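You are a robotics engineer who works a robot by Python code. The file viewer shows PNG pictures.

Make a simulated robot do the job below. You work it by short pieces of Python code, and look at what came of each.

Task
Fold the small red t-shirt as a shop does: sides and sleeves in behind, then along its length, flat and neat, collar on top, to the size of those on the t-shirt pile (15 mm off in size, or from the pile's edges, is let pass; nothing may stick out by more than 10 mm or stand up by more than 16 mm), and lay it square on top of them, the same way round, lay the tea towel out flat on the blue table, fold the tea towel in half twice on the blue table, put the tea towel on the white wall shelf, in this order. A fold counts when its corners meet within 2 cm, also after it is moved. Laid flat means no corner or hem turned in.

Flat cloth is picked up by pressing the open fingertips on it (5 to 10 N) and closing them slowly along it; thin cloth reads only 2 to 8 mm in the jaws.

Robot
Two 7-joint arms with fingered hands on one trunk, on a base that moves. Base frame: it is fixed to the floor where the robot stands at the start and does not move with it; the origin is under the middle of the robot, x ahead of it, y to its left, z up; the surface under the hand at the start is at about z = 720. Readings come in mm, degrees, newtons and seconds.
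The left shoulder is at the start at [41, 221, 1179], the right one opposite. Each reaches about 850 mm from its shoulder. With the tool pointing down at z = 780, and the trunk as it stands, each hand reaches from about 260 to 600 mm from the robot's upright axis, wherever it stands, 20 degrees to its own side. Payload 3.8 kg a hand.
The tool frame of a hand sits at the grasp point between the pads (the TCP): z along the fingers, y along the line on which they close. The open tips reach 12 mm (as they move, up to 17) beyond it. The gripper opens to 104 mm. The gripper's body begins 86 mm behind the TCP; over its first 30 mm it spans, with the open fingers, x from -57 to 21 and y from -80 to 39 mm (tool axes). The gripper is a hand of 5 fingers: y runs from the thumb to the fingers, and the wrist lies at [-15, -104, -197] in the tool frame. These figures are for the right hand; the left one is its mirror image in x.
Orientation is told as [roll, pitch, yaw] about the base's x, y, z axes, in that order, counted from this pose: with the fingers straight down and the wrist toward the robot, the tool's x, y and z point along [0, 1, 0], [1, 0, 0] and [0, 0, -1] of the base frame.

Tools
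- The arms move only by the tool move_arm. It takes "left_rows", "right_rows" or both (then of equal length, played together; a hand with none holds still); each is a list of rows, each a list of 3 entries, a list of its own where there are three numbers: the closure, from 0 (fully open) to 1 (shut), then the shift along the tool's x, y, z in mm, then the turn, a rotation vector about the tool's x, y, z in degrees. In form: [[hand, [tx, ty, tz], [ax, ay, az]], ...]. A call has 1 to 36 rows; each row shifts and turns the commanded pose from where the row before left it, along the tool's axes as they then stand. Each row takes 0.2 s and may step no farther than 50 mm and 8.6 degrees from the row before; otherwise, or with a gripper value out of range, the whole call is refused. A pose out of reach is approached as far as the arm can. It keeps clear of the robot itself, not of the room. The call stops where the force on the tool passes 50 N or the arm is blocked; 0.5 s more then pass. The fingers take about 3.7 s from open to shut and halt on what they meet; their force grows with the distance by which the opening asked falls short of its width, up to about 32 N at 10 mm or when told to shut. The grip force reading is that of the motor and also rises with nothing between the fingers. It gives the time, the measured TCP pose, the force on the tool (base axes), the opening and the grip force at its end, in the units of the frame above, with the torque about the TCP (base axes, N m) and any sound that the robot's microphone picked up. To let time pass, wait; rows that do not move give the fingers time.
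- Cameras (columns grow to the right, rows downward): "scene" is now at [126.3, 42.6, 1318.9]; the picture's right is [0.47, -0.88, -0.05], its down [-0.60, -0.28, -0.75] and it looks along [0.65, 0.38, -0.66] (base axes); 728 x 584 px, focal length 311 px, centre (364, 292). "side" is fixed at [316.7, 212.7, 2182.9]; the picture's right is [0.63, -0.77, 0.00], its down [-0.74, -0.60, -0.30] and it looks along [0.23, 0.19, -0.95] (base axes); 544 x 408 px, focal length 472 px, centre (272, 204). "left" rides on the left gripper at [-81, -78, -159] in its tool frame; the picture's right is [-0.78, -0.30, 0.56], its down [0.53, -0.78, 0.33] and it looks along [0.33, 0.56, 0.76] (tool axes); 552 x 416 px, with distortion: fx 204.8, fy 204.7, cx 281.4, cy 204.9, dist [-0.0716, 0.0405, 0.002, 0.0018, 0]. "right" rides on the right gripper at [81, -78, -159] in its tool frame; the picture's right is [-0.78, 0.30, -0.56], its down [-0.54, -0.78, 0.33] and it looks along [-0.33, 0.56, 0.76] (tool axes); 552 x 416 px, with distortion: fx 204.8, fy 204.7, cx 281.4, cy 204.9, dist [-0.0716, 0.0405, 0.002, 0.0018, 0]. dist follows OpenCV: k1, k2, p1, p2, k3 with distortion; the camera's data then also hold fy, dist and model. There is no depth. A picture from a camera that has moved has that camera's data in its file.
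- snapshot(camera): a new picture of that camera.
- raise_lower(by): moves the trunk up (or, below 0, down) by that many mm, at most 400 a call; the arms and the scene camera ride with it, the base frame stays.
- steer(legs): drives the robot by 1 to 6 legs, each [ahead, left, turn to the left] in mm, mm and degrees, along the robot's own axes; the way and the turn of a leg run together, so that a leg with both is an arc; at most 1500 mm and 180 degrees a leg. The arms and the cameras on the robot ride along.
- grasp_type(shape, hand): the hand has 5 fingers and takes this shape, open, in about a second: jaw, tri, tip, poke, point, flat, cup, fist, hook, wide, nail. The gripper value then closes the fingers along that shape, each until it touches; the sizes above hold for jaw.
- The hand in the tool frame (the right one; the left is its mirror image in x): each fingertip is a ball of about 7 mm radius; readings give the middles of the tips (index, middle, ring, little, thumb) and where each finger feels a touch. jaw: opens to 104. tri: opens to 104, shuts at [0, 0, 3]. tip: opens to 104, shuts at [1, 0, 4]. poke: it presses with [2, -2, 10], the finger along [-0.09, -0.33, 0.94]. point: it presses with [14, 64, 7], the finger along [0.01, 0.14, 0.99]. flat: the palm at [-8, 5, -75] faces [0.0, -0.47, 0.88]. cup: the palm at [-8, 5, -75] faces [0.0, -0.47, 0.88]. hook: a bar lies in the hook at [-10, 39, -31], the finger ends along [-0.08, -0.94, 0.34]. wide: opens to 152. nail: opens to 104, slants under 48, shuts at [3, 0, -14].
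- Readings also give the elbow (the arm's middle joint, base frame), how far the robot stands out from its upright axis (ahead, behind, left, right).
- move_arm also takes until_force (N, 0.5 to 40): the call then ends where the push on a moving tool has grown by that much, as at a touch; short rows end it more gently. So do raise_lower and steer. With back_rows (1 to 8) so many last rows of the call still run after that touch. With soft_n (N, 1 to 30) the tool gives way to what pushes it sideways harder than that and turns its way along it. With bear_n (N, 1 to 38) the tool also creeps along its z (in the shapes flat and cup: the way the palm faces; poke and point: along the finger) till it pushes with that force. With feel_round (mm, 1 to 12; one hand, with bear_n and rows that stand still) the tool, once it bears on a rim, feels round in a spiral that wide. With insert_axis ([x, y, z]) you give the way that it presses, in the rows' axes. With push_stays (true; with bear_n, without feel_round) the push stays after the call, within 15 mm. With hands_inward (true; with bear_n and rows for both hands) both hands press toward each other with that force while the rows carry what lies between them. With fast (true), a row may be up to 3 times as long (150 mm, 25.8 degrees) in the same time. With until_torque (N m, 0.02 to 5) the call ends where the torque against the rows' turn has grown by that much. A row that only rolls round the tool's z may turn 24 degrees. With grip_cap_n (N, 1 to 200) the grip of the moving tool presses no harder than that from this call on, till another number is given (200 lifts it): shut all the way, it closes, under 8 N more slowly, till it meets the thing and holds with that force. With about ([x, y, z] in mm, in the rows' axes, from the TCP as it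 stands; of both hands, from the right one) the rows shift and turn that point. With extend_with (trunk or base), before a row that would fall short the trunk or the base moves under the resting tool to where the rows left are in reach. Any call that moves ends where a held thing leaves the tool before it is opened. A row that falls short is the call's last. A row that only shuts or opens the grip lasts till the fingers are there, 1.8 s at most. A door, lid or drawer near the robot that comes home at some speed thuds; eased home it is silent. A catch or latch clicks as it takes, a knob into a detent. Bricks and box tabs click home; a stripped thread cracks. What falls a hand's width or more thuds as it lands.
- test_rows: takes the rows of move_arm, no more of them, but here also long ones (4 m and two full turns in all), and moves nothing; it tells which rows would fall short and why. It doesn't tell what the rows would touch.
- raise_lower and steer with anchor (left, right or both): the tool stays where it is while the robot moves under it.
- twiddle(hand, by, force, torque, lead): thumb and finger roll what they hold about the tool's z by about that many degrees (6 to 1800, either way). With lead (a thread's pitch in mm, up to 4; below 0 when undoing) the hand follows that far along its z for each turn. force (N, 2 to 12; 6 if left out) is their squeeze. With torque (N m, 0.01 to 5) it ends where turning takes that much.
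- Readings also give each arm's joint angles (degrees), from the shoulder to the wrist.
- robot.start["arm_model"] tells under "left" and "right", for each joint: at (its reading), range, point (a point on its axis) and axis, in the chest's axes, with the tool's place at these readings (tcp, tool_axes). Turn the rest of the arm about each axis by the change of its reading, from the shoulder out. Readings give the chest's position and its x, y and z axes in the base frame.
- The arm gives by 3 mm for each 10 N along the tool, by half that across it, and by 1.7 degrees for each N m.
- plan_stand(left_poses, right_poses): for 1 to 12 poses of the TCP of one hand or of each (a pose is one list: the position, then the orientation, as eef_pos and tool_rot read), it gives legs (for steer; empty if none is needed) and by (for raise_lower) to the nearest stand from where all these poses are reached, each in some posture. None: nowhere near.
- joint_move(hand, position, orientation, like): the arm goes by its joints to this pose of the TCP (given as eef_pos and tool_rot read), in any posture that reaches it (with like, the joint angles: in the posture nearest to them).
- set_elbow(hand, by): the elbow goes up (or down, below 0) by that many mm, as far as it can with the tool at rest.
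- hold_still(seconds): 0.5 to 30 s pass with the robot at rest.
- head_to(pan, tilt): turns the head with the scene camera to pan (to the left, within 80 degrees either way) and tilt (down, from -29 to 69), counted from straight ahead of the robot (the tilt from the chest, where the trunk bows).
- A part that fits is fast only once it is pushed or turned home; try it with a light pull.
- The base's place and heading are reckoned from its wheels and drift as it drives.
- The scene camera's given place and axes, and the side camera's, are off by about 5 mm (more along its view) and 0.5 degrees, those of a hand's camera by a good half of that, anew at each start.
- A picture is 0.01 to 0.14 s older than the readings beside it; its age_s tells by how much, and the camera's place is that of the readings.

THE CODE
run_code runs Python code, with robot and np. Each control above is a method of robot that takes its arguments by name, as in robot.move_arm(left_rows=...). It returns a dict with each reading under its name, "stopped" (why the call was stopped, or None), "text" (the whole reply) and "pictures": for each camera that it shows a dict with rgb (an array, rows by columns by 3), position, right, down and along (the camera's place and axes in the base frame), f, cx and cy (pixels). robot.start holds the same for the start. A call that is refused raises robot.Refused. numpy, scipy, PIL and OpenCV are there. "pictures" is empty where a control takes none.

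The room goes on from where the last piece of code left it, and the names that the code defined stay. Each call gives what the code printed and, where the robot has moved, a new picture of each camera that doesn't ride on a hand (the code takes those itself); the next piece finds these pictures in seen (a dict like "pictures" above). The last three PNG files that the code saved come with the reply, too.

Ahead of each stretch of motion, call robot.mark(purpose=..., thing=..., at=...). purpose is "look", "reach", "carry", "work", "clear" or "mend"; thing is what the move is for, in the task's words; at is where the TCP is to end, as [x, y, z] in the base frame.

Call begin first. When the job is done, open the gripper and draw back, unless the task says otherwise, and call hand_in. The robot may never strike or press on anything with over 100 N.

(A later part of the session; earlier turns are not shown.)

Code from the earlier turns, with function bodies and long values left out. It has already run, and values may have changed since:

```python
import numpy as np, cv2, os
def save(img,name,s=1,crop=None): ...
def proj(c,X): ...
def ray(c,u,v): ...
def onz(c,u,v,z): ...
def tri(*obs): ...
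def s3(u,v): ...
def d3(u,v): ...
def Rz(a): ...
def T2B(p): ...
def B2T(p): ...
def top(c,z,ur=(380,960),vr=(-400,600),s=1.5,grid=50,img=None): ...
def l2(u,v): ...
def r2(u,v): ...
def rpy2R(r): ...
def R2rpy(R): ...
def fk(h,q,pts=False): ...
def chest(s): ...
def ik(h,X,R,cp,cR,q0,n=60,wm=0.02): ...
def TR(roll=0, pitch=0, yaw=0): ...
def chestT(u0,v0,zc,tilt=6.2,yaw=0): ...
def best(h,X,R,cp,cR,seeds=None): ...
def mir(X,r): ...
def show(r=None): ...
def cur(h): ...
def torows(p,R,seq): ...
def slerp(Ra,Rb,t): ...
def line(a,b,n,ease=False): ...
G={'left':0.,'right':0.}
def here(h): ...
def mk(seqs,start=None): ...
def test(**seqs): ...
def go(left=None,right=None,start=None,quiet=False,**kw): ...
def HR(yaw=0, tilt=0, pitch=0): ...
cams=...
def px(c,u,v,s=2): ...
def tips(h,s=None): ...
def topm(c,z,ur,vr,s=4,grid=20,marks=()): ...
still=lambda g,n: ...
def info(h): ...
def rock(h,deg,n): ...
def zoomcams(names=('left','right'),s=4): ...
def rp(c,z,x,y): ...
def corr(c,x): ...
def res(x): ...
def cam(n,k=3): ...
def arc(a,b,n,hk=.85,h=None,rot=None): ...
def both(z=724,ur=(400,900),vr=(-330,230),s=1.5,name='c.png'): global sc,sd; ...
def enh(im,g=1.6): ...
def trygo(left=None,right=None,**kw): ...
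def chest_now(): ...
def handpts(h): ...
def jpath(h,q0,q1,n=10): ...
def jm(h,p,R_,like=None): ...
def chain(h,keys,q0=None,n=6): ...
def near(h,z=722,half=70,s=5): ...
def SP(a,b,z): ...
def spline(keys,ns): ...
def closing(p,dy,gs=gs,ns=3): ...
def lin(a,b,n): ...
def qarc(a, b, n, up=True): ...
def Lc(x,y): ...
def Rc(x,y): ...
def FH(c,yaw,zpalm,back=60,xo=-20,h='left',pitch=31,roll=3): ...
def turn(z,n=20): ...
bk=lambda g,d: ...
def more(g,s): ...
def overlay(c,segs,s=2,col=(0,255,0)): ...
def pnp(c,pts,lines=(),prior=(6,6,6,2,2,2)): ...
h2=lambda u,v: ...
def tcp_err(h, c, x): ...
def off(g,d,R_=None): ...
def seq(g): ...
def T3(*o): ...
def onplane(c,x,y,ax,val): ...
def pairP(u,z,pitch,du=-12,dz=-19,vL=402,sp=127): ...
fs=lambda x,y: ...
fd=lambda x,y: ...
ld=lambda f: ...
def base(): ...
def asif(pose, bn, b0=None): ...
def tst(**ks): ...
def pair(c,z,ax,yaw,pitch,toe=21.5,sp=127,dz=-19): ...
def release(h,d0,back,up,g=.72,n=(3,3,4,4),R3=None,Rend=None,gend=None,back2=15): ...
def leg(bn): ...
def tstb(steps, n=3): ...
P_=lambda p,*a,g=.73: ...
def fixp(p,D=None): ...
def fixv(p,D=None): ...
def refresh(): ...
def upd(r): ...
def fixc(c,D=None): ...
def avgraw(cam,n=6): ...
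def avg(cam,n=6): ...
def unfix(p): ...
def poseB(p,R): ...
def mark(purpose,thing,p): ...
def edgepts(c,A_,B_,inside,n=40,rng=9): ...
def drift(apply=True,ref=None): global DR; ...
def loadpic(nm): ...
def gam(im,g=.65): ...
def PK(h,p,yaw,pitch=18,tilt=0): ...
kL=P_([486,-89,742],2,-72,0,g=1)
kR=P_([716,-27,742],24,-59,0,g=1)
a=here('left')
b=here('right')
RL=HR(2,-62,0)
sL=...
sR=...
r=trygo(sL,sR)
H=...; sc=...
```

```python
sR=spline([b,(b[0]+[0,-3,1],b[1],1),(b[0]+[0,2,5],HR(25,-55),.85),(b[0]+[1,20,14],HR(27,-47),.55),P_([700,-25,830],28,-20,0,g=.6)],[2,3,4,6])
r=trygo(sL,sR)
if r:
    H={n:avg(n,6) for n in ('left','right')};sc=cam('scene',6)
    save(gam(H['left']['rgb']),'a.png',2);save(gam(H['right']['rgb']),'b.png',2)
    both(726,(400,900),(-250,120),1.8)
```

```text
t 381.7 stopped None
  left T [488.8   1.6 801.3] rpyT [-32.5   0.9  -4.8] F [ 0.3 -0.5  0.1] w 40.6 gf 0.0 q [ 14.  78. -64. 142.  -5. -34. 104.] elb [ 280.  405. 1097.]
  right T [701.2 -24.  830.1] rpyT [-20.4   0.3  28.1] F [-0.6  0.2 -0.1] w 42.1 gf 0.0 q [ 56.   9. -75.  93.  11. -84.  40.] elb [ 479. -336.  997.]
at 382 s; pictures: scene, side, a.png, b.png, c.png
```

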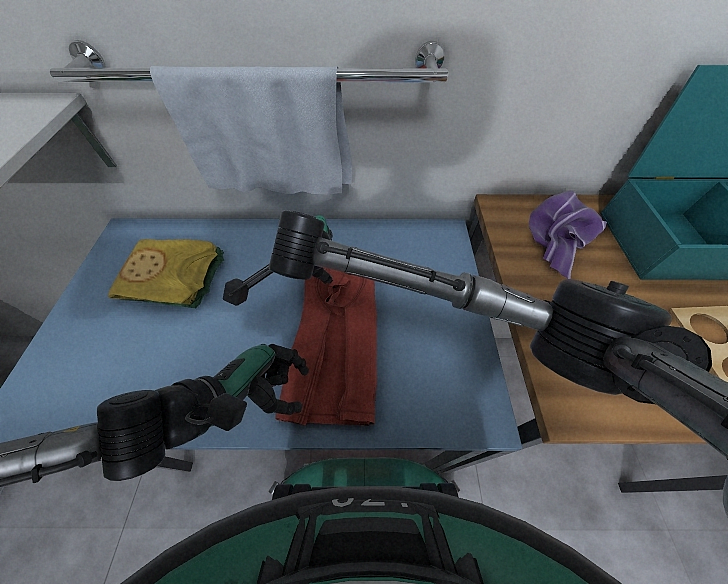

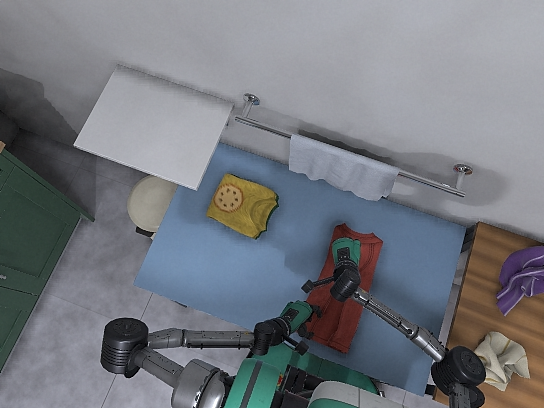

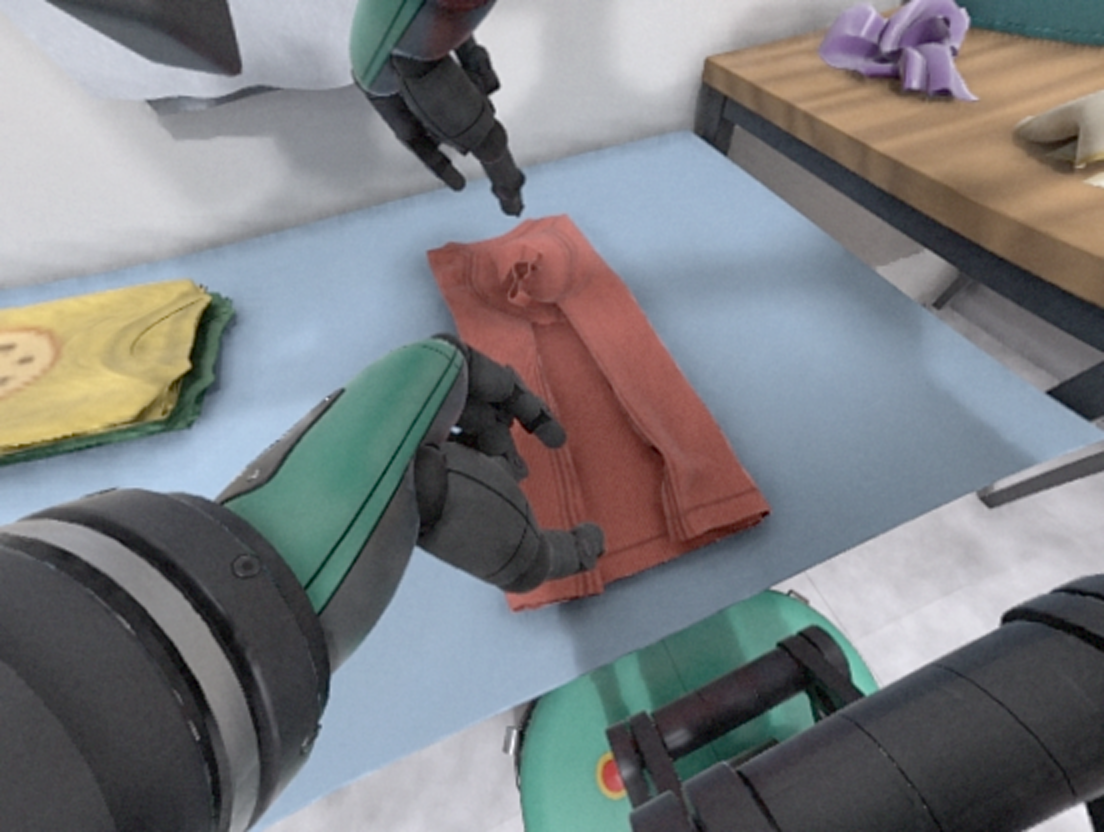

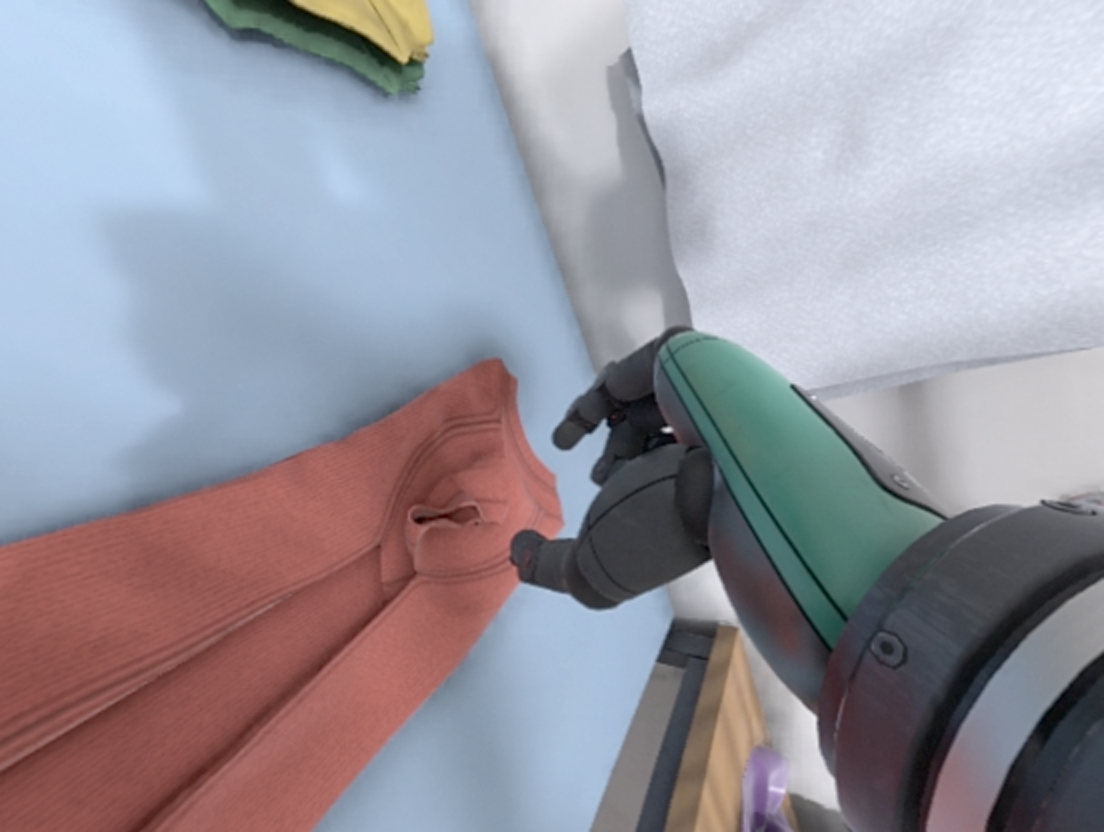

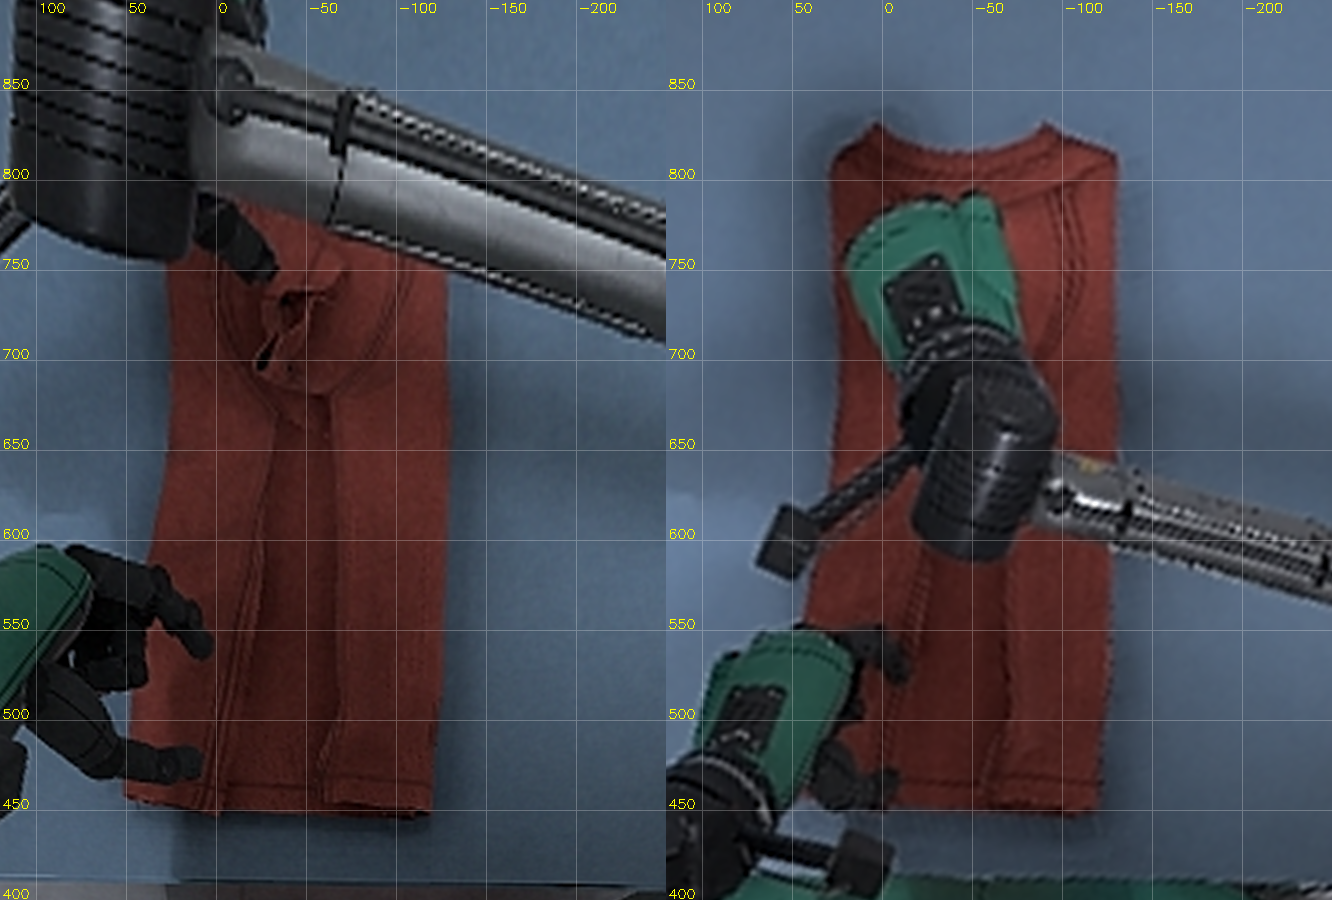

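```python
mark('work','small red t-shirt: smooth the right cuff',[738,-120,735])
a=here('left');b=here('right')
r=trygo(spline([a,P_([640,50,820],-50,-5,12,g=.6)],[8]),spline([b,P_([700,-150,815],52,0,14,g=.6)],[8]),quiet=True)
for h in ('left','right'):
    upd(robot.grasp_type(shape='poke',hand=h));G[h]=0.
show()
H={n:avg(n,8) for n in ('left','right')};sc=cam('scene',8)
save(gam(H['left']['rgb']),'a.png',4,(180,90,450,320));save(gam(H['right']['rgb']),'b.png',4,(90,60,360,290));save(np.hstack([enh(top(c,730,(640,850),(-150,60),4,20),1.4) for c in (sc,cam('side',8))]),'c.png')
```

```text
t 387.1 stopped None
  left T [640.3  49.9 820.7] rpyT [ -5.1 -11.8 -49.9] F [ 0.1 -0.3  0.1] w 0.0 gf 0.0 q [ 60.  72. -84. 117.  79. -22.  -9.] elb [ 354.  392. 1113.]
  right T [ 700.1 -149.8  813.9] rpyT [  0.  -14.2  51.7] F [-0.5  0.3  0.2] w 0.0 gf 0.1 q [ 51.  49. -71. 106.  56. -31.   4.] elb [ 407. -521. 1038.]
at 387 s; pictures: scene, side, a.png, b.png, c.png
```

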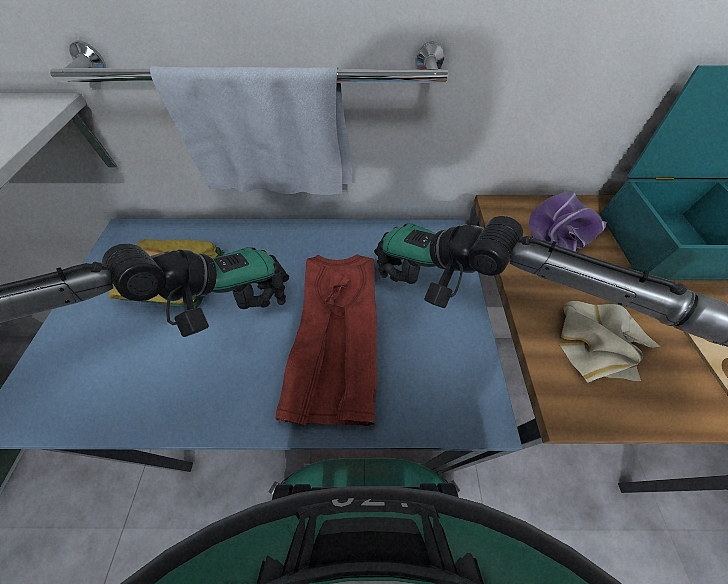

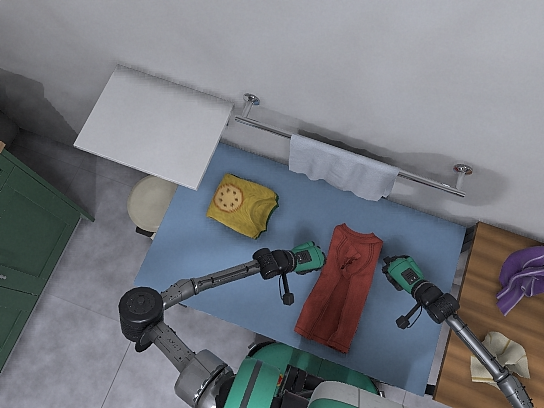

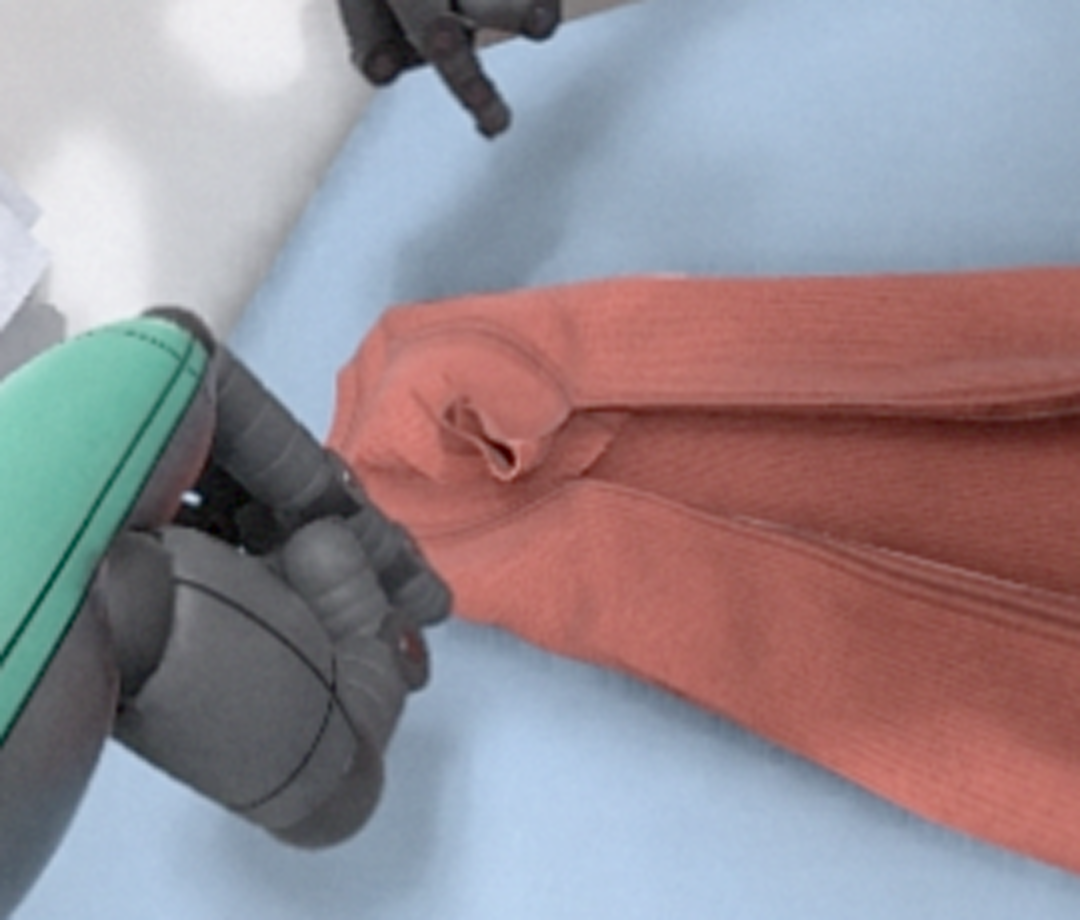

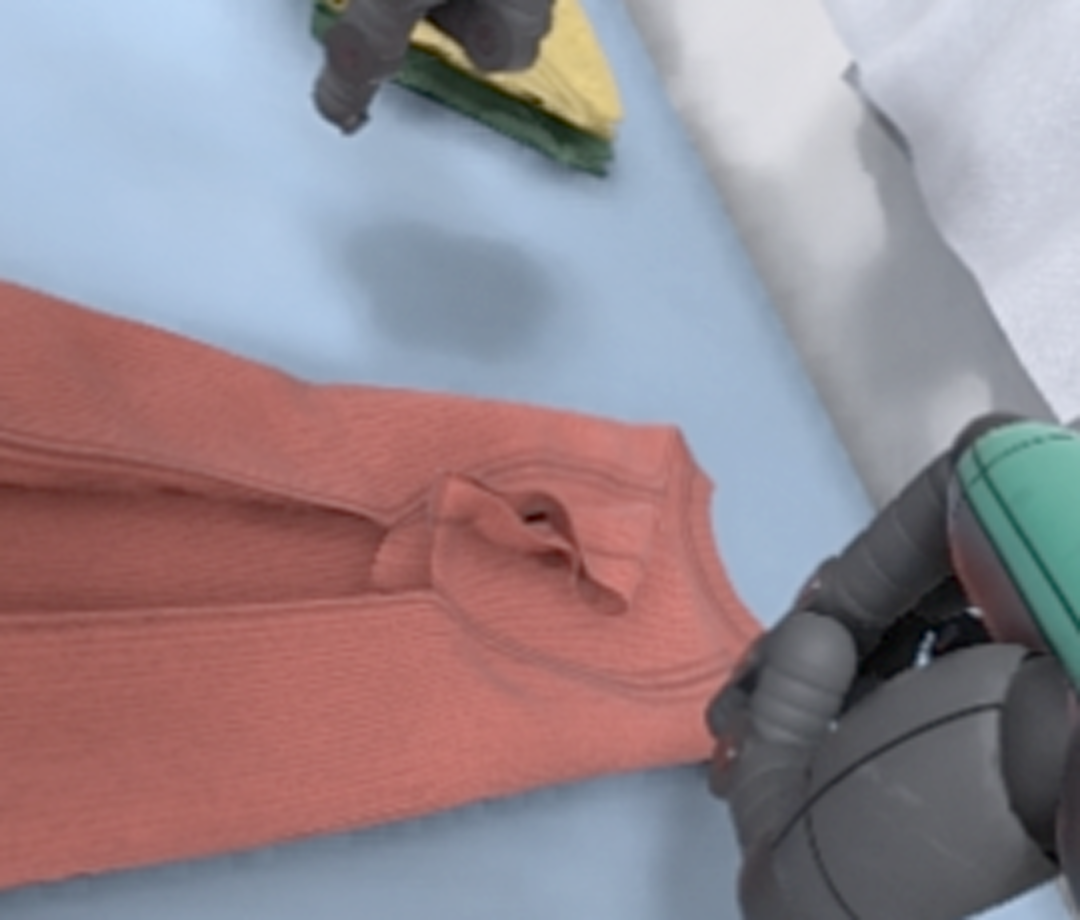

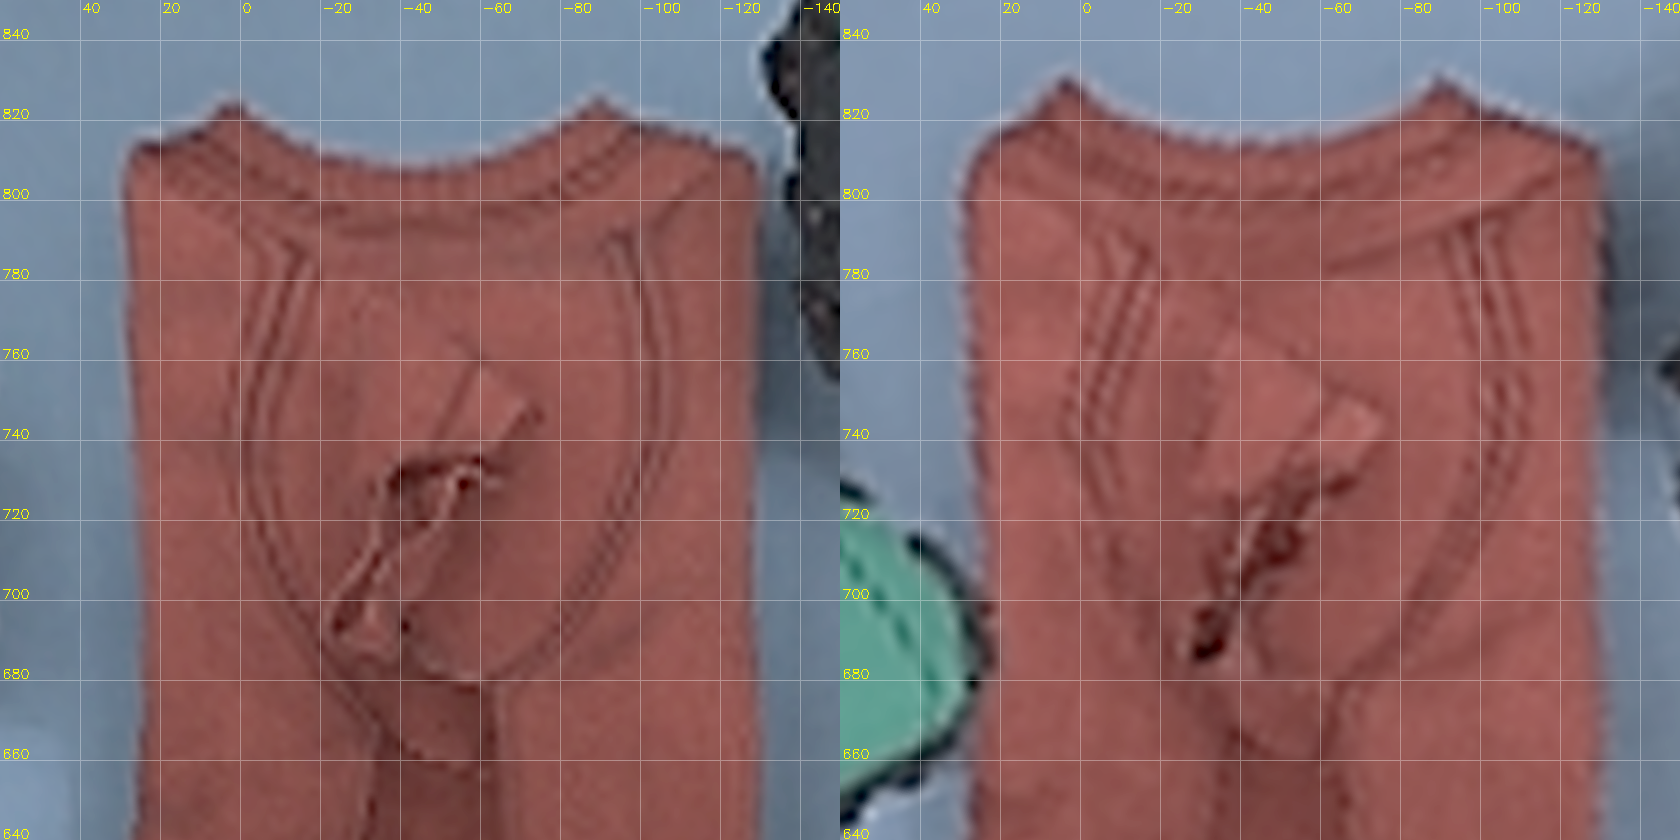

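```python
kL=[PK('left',[700,-45,785],-62,28),PK('left',[710,-64,756],-66,30),PK('left',[711,-66,731],-66,30)]
kR=[PK('right',[682,-128,770],60,26),PK('right',[678,-121,745],62,28),PK('right',[678,-120,723],62,28)]
r=trygo(spline([here('left')]+kL,[5,2,3]),spline([here('right')]+kR,[5,2,3]),quiet=True)
if r:
    b=here('right');r=go(right=[b]*5,bear_n=5.5,quiet=True);info('right')
    a=here('left');z0=tips('left')[0][2]-7
    e=PK('left',[742,14,z0-2],-66,24)
    r=go(left=[a]*3+line(a,e,15,True),bear_n=2.5,quiet=True);info('left');info('right')
    a=here('left')
    r=trygo(left=spline([a,off(a,[0,1,18]),off(a,[-12,12,42])],[2,2]))
    H={n:avg(n,6) for n in ('left','right')}
    save(gam(H['left']['rgb']),'a.png',4,(180,90,450,320));save(gam(H['right']['rgb']),'b.png',4,(140,100,410,330));both(728,(400,900),(-250,120),1.8)
```

```text
right Ftool [ 0.6  1.6 -4.6] Mtool [ 0.069 -0.028  0.031] tips [[2.1, 0.6, 3.3], [6.3, -2.5, -41.1]] tipz [724.2 761.9] touch None
  left Ftool [-1.4  3.1 -2.2] Mtool [ 0.02  -0.016 -0.018] tips [[-1.8, -0.3, 2.6], [-5.7, -3.2, -41.2]] tipz [734.3 773.1] touch None
  right Ftool [ 0.4  4.  -2.7] Mtool [ 0.036 -0.056  0.05 ] tips [[2.5, -1.2, 2.2], [6.3, -2.5, -41.1]] tipz [724.6 762.2] touch None
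t 396.4 stopped None
  left T [731.   28.7 777.9] rpyT [  0.  -23.9 -66.2] F [ 0.2 -0.6  0.1] w 0.0 gf 0.0 q [ 40.  48. -56.  84. 118. -37. -76.] elb [ 389.  325. 1016.]
  right T [ 679.  -123.9  727.2] rpyT [  0.3 -28.1  62.3] F [0.1 1.2 4.9] w 0.0 gf 0.1 q [ 35.  41. -64.  89. 114. -18. -75.] elb [ 374. -491.  979.]
at 396 s; pictures: scene, side, a.png, b.png, c.png
```

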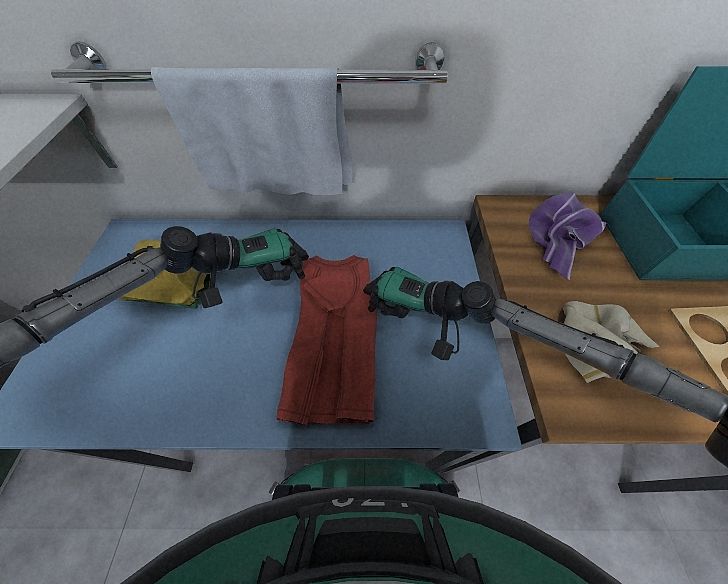

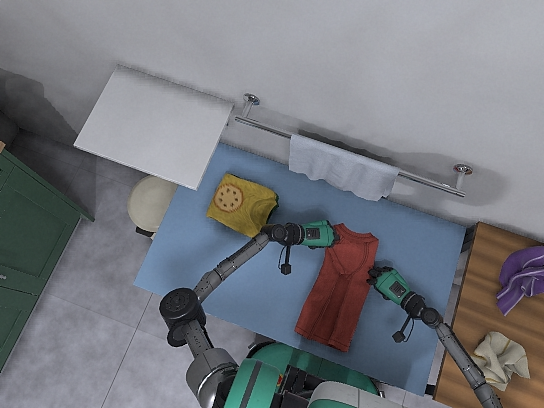

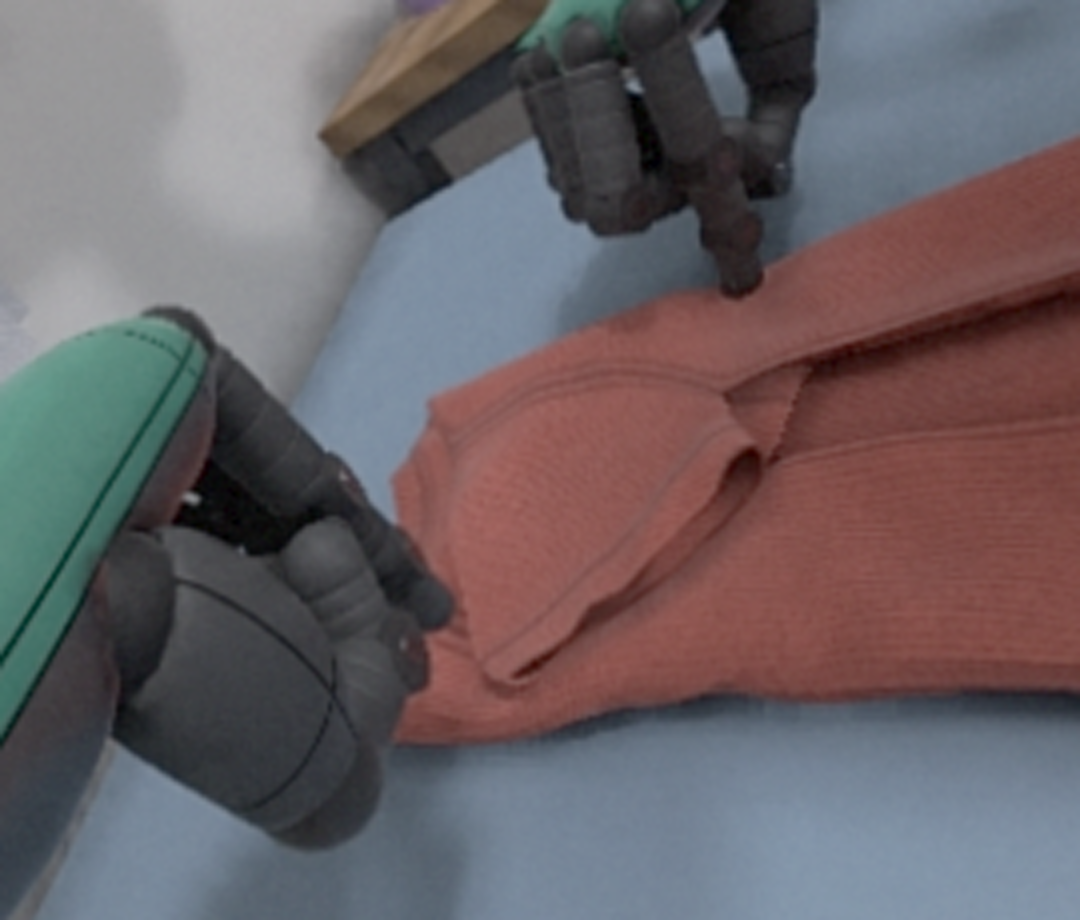

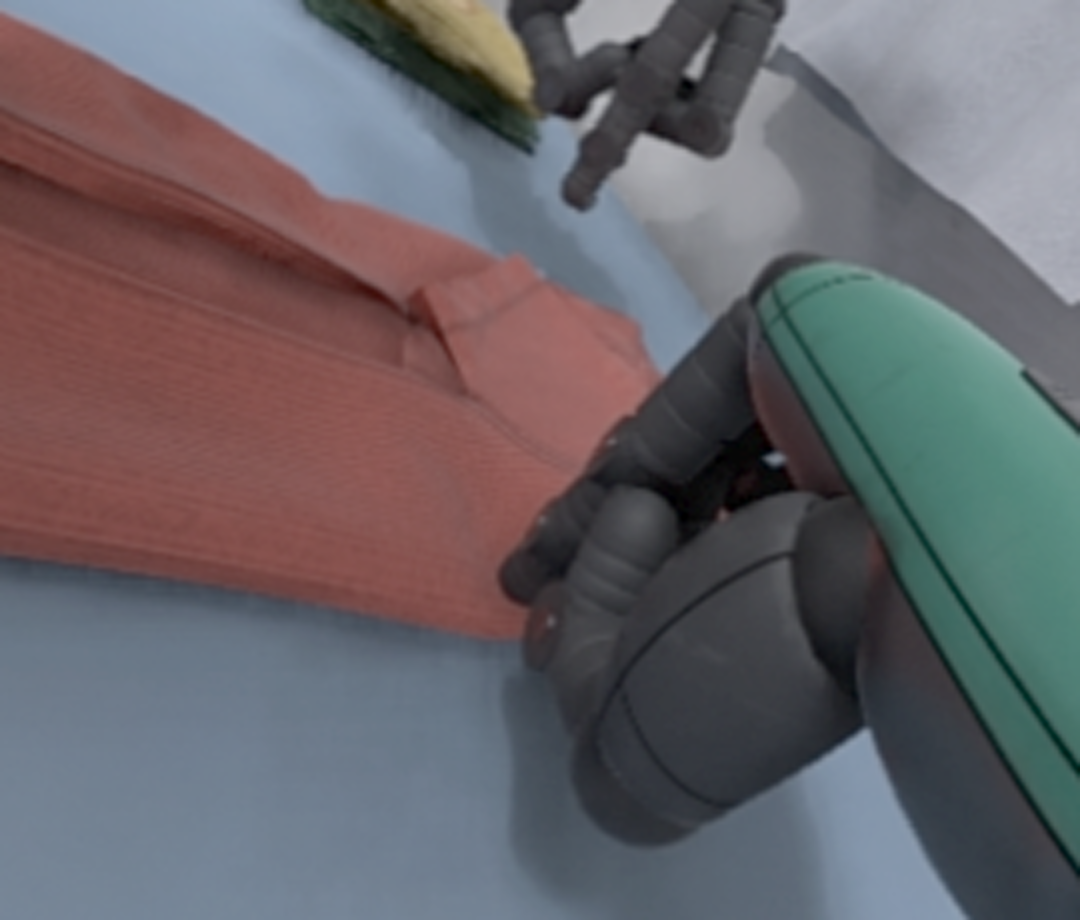

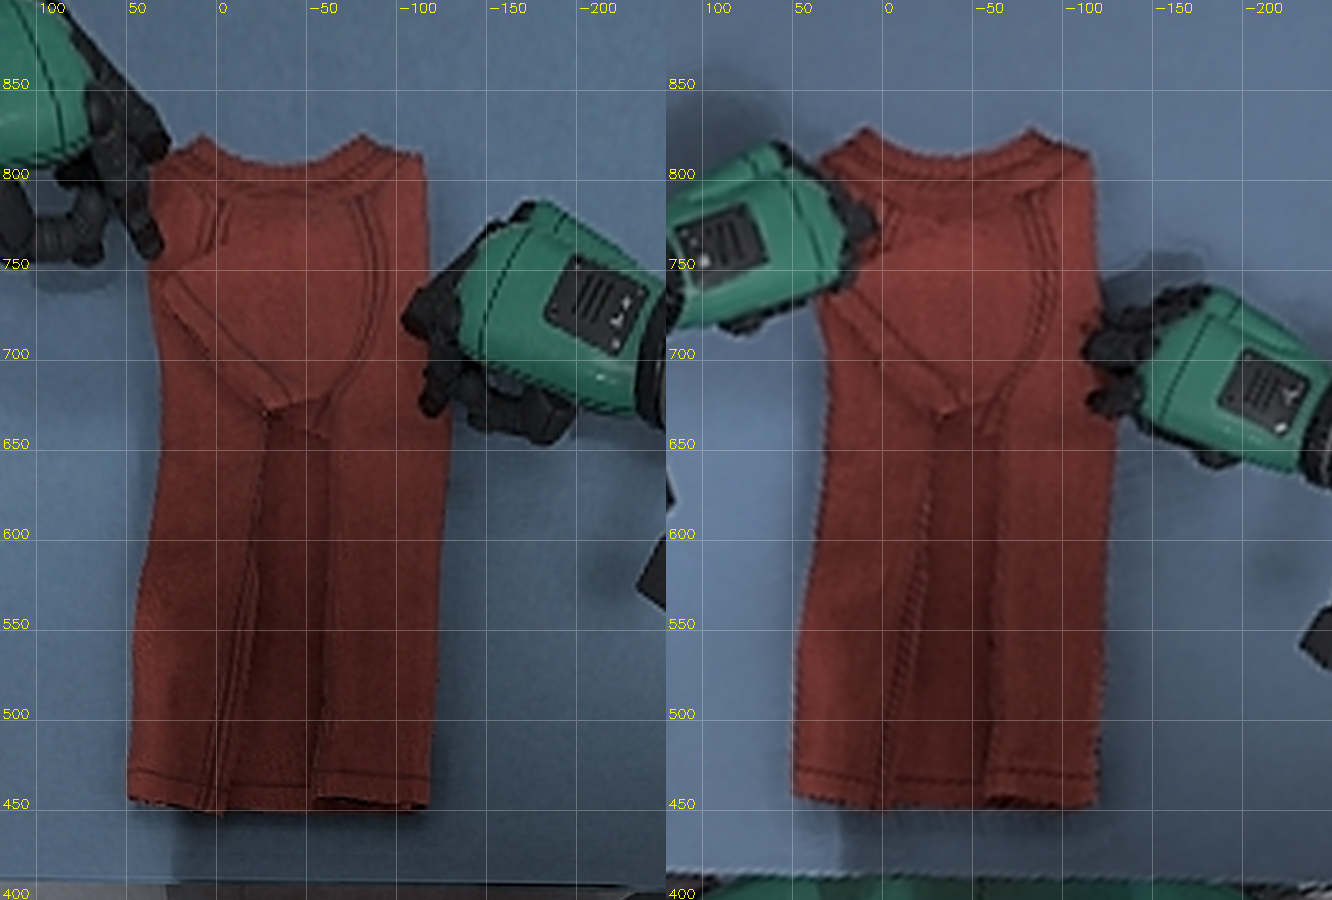

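```python
mark('work','small red t-shirt: spread the shoulders',[785,-112,730])
a=here('left');b=here('right')
sL=spline([a,PK('left',[780,17,756],-58,24),PK('left',[784,14,730],-58,24)],[5,3])
sR=spline([b,off(b,[0,0,20]),PK('right',[772,-103,752],54,24),PK('right',[778,-100,723],54,24)],[2,3,3])
r=trygo(sL,sR,quiet=True)
if r:
    a=here('left');b=here('right')
    r=go([a]*3+line(a,off(a,[1,7,0]),7,True),[b]*3+line(b,off(b,[2,-17,0]),7,True),bear_n=3.5,quiet=True);info('left');info('right')
    a=here('left');b=here('right')
    r=trygo(spline([a,off(a,[0,0,18]),P_([745,60,815],-78,0,5,g=0)],[2,5]),spline([b,off(b,[0,0,18]),P_([745,-140,812],68,4,5,g=0)],[2,5]))
    H={n:avg(n,6) for n in ('left','right')}
    save(gam(H['left']['rgb']),'a.png',2);save(gam(H['right']['rgb']),'b.png',2);both(728,(400,900),(-250,120),1.8)
```

```text
left Ftool [-0.8  2.9 -2.1] Mtool [ 0.08   0.001 -0.033] tips [[-1.5, -0.2, 2.9], [-6.4, -2.7, -41.7]] tipz [732.1 771.7] touch None
  right Ftool [ 1.5  2.8 -2.2] Mtool [ 0.033 -0.061  0.06 ] tips [[2.9, 1.6, 2.6], [5.1, -3.0, -40.6]] tipz [726.2 763.7] touch None
t 403.5 stopped None
  left T [746.   60.6 813.5] rpyT [  0.3  -4.9 -77.8] F [0.4 0.1 0. ] w 0.0 gf 0.2 q [ 60.  47. -67.  79. 104. -56. -62.] elb [ 440.  317. 1062.]
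  right T [ 743.7 -139.8  810.3] rpyT [ 3.9 -4.9 67.8] F [-0.4  0.4  0.4] w 0.0 gf 0.0 q [ 72.  36. -85.  81.  99. -42. -36.] elb [ 481. -468. 1079.]
at 404 s; pictures: scene, side, a.png, b.png, c.png
```

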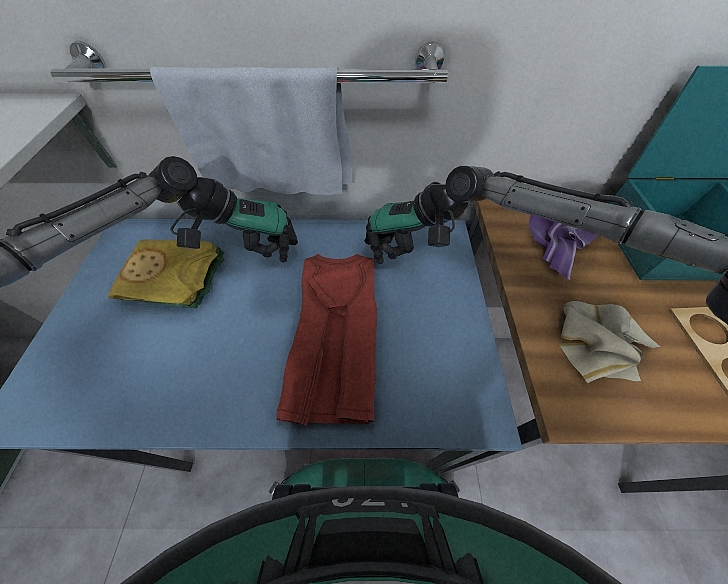

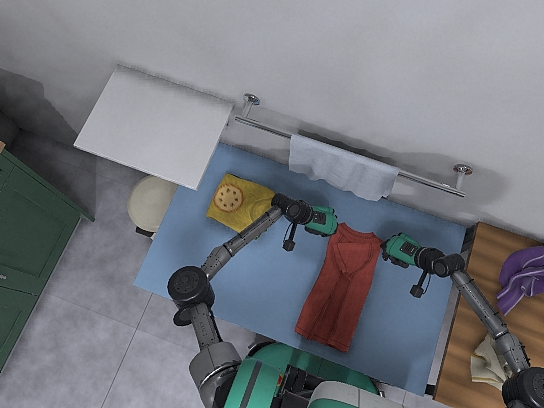

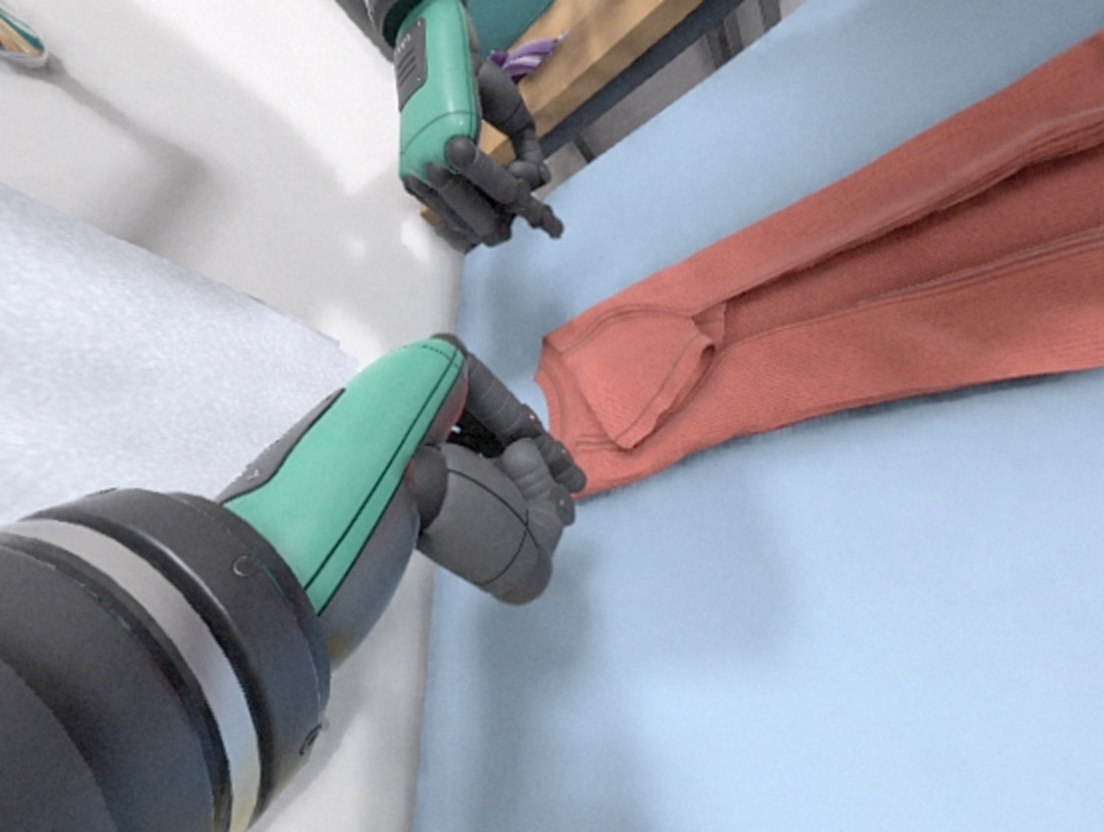

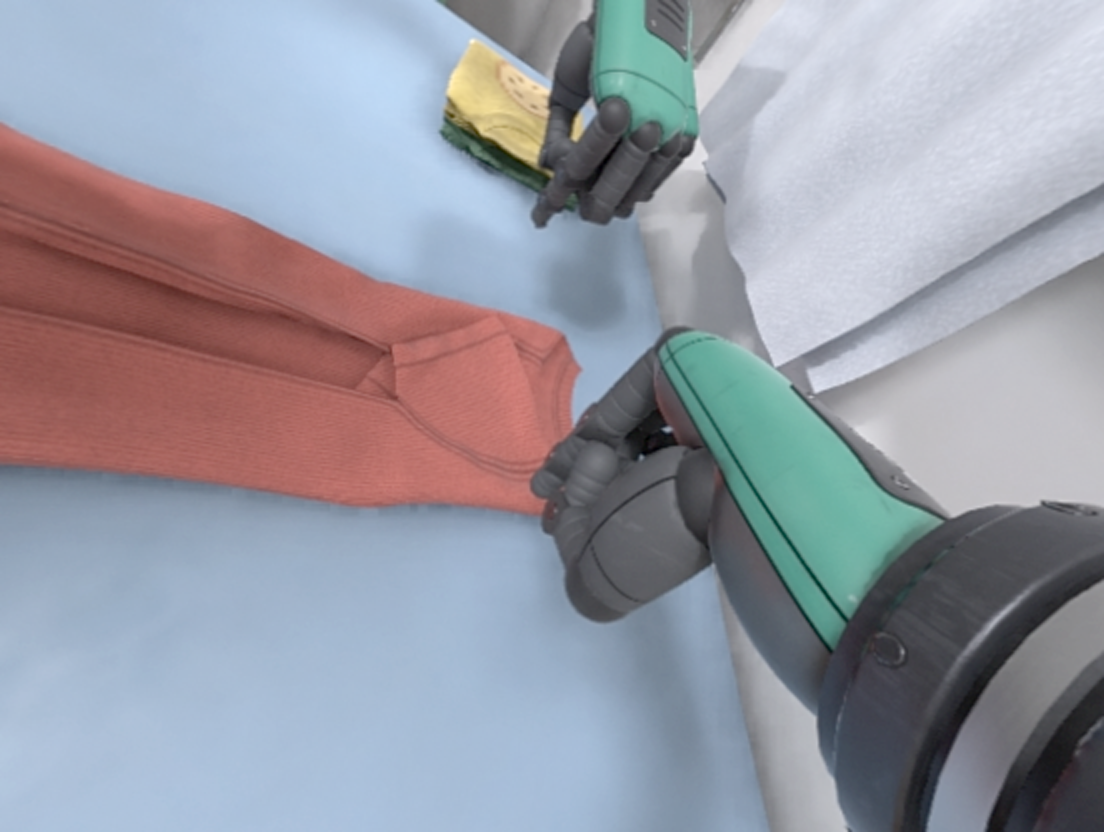

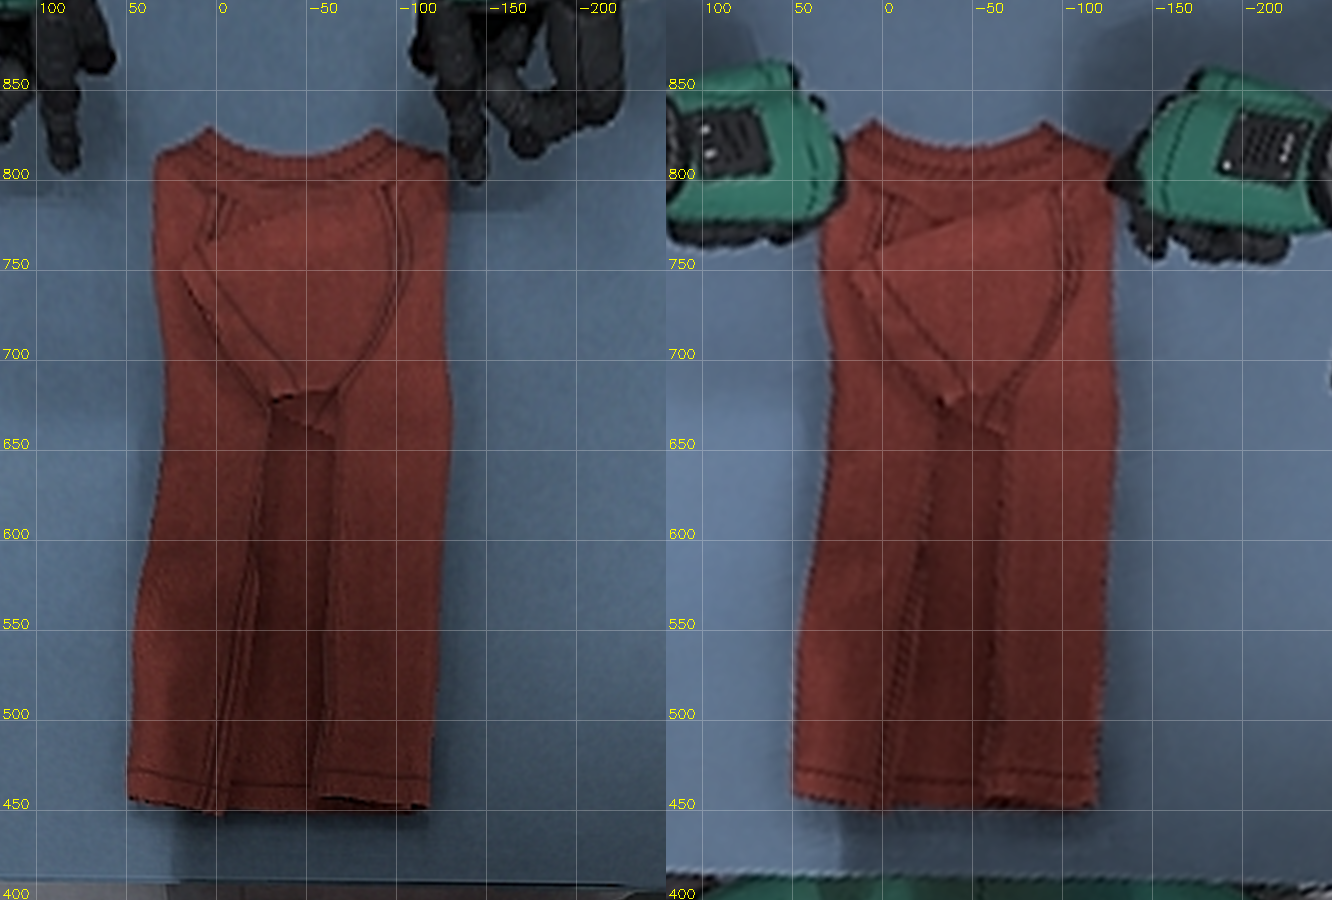

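```python
mark('reach','small red t-shirt: shoulders',[795,-108,728])
for h in ('left','right'):
    upd(robot.grasp_type(shape='tip',hand=h));G[h]=0.
a=here('left');b=here('right')
for yl,yr,tr in [(-88,86,3),(-85,83,5),(-82,80,6),(-80,78,6)]:
    pL=P_([795,12,744],yl,0,-1.5,g=.74);pR=P_([796,-109,738],yr,tr,-1.5,g=.74)
    sL=spline([a,P_([785,22,782],yl,0,0,g=.7),pL],[9,4]);sR=spline([b,P_([786,-116,778],yr,tr,0,g=.7),pR],[9,4])
    mL=P_([722,12,858],-88,40,0,g=1);mR=P_([722,-107,854],88,-38,0,g=1)
    t=robot.test_rows(**mk(dict(left=sL+[off(pL,[0,0,-10])]+qarc(pL,mL,12),right=sR+[off(pR,[0,0,-10])]+qarc(pR,mR,12))))['text'];print(yl,yr,t[:260].split('left fingertips')[0])
    if t.startswith('every'): break
if t.startswith('every'):
    r=go(sL,sR)
    H=cams();save(np.hstack([near('left',727),near('right',722)]),'c.png')
```

```text
-88 86 right hand would fall short: row 14 (row 14: the arm is stretched; short by 10.0 mm and 0.0 degrees; another posture of the arm reaches the last pose; with extend_with the robot looks for a place from which the rows are in reach)

-85 83 right hand would fall short: row 13, 14 (row 13: the arm is stretched; short by 4.0 mm and 0.0 degrees; another posture of the arm reaches the last pose; with extend_with the robot looks for a place from which the rows are in reach)

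-82 80 right hand would fall short: row 14 (row 14: the arm is stretched; short by 8.0 mm and 0.0 degrees; another posture of the arm reaches the last pose; with extend_with the robot looks for a place from which the rows are in reach)

-80 78 every row is in reach

t 409.4 stopped None
  left T [794.1  11.3 743.5] rpyT [ -0.4   1.5 -79.9] F [0.3 0.1 0.1] w 26.1 gf 0.1 q [ 64.  24. -71.  49. 100. -58. -70.] elb [ 496.  215. 1043.]
  right T [ 796.2 -110.1  737.8] rpyT [ 6.2  1.6 78.3] F [-0.3  0.2  0.5] w 28.5 gf 0.1 q [ 70.  -0. -78.  18. 109. -60. -74.] elb [ 516. -289. 1061.]
at 409 s; pictures: scene, side, a.png, b.png, c.png
```

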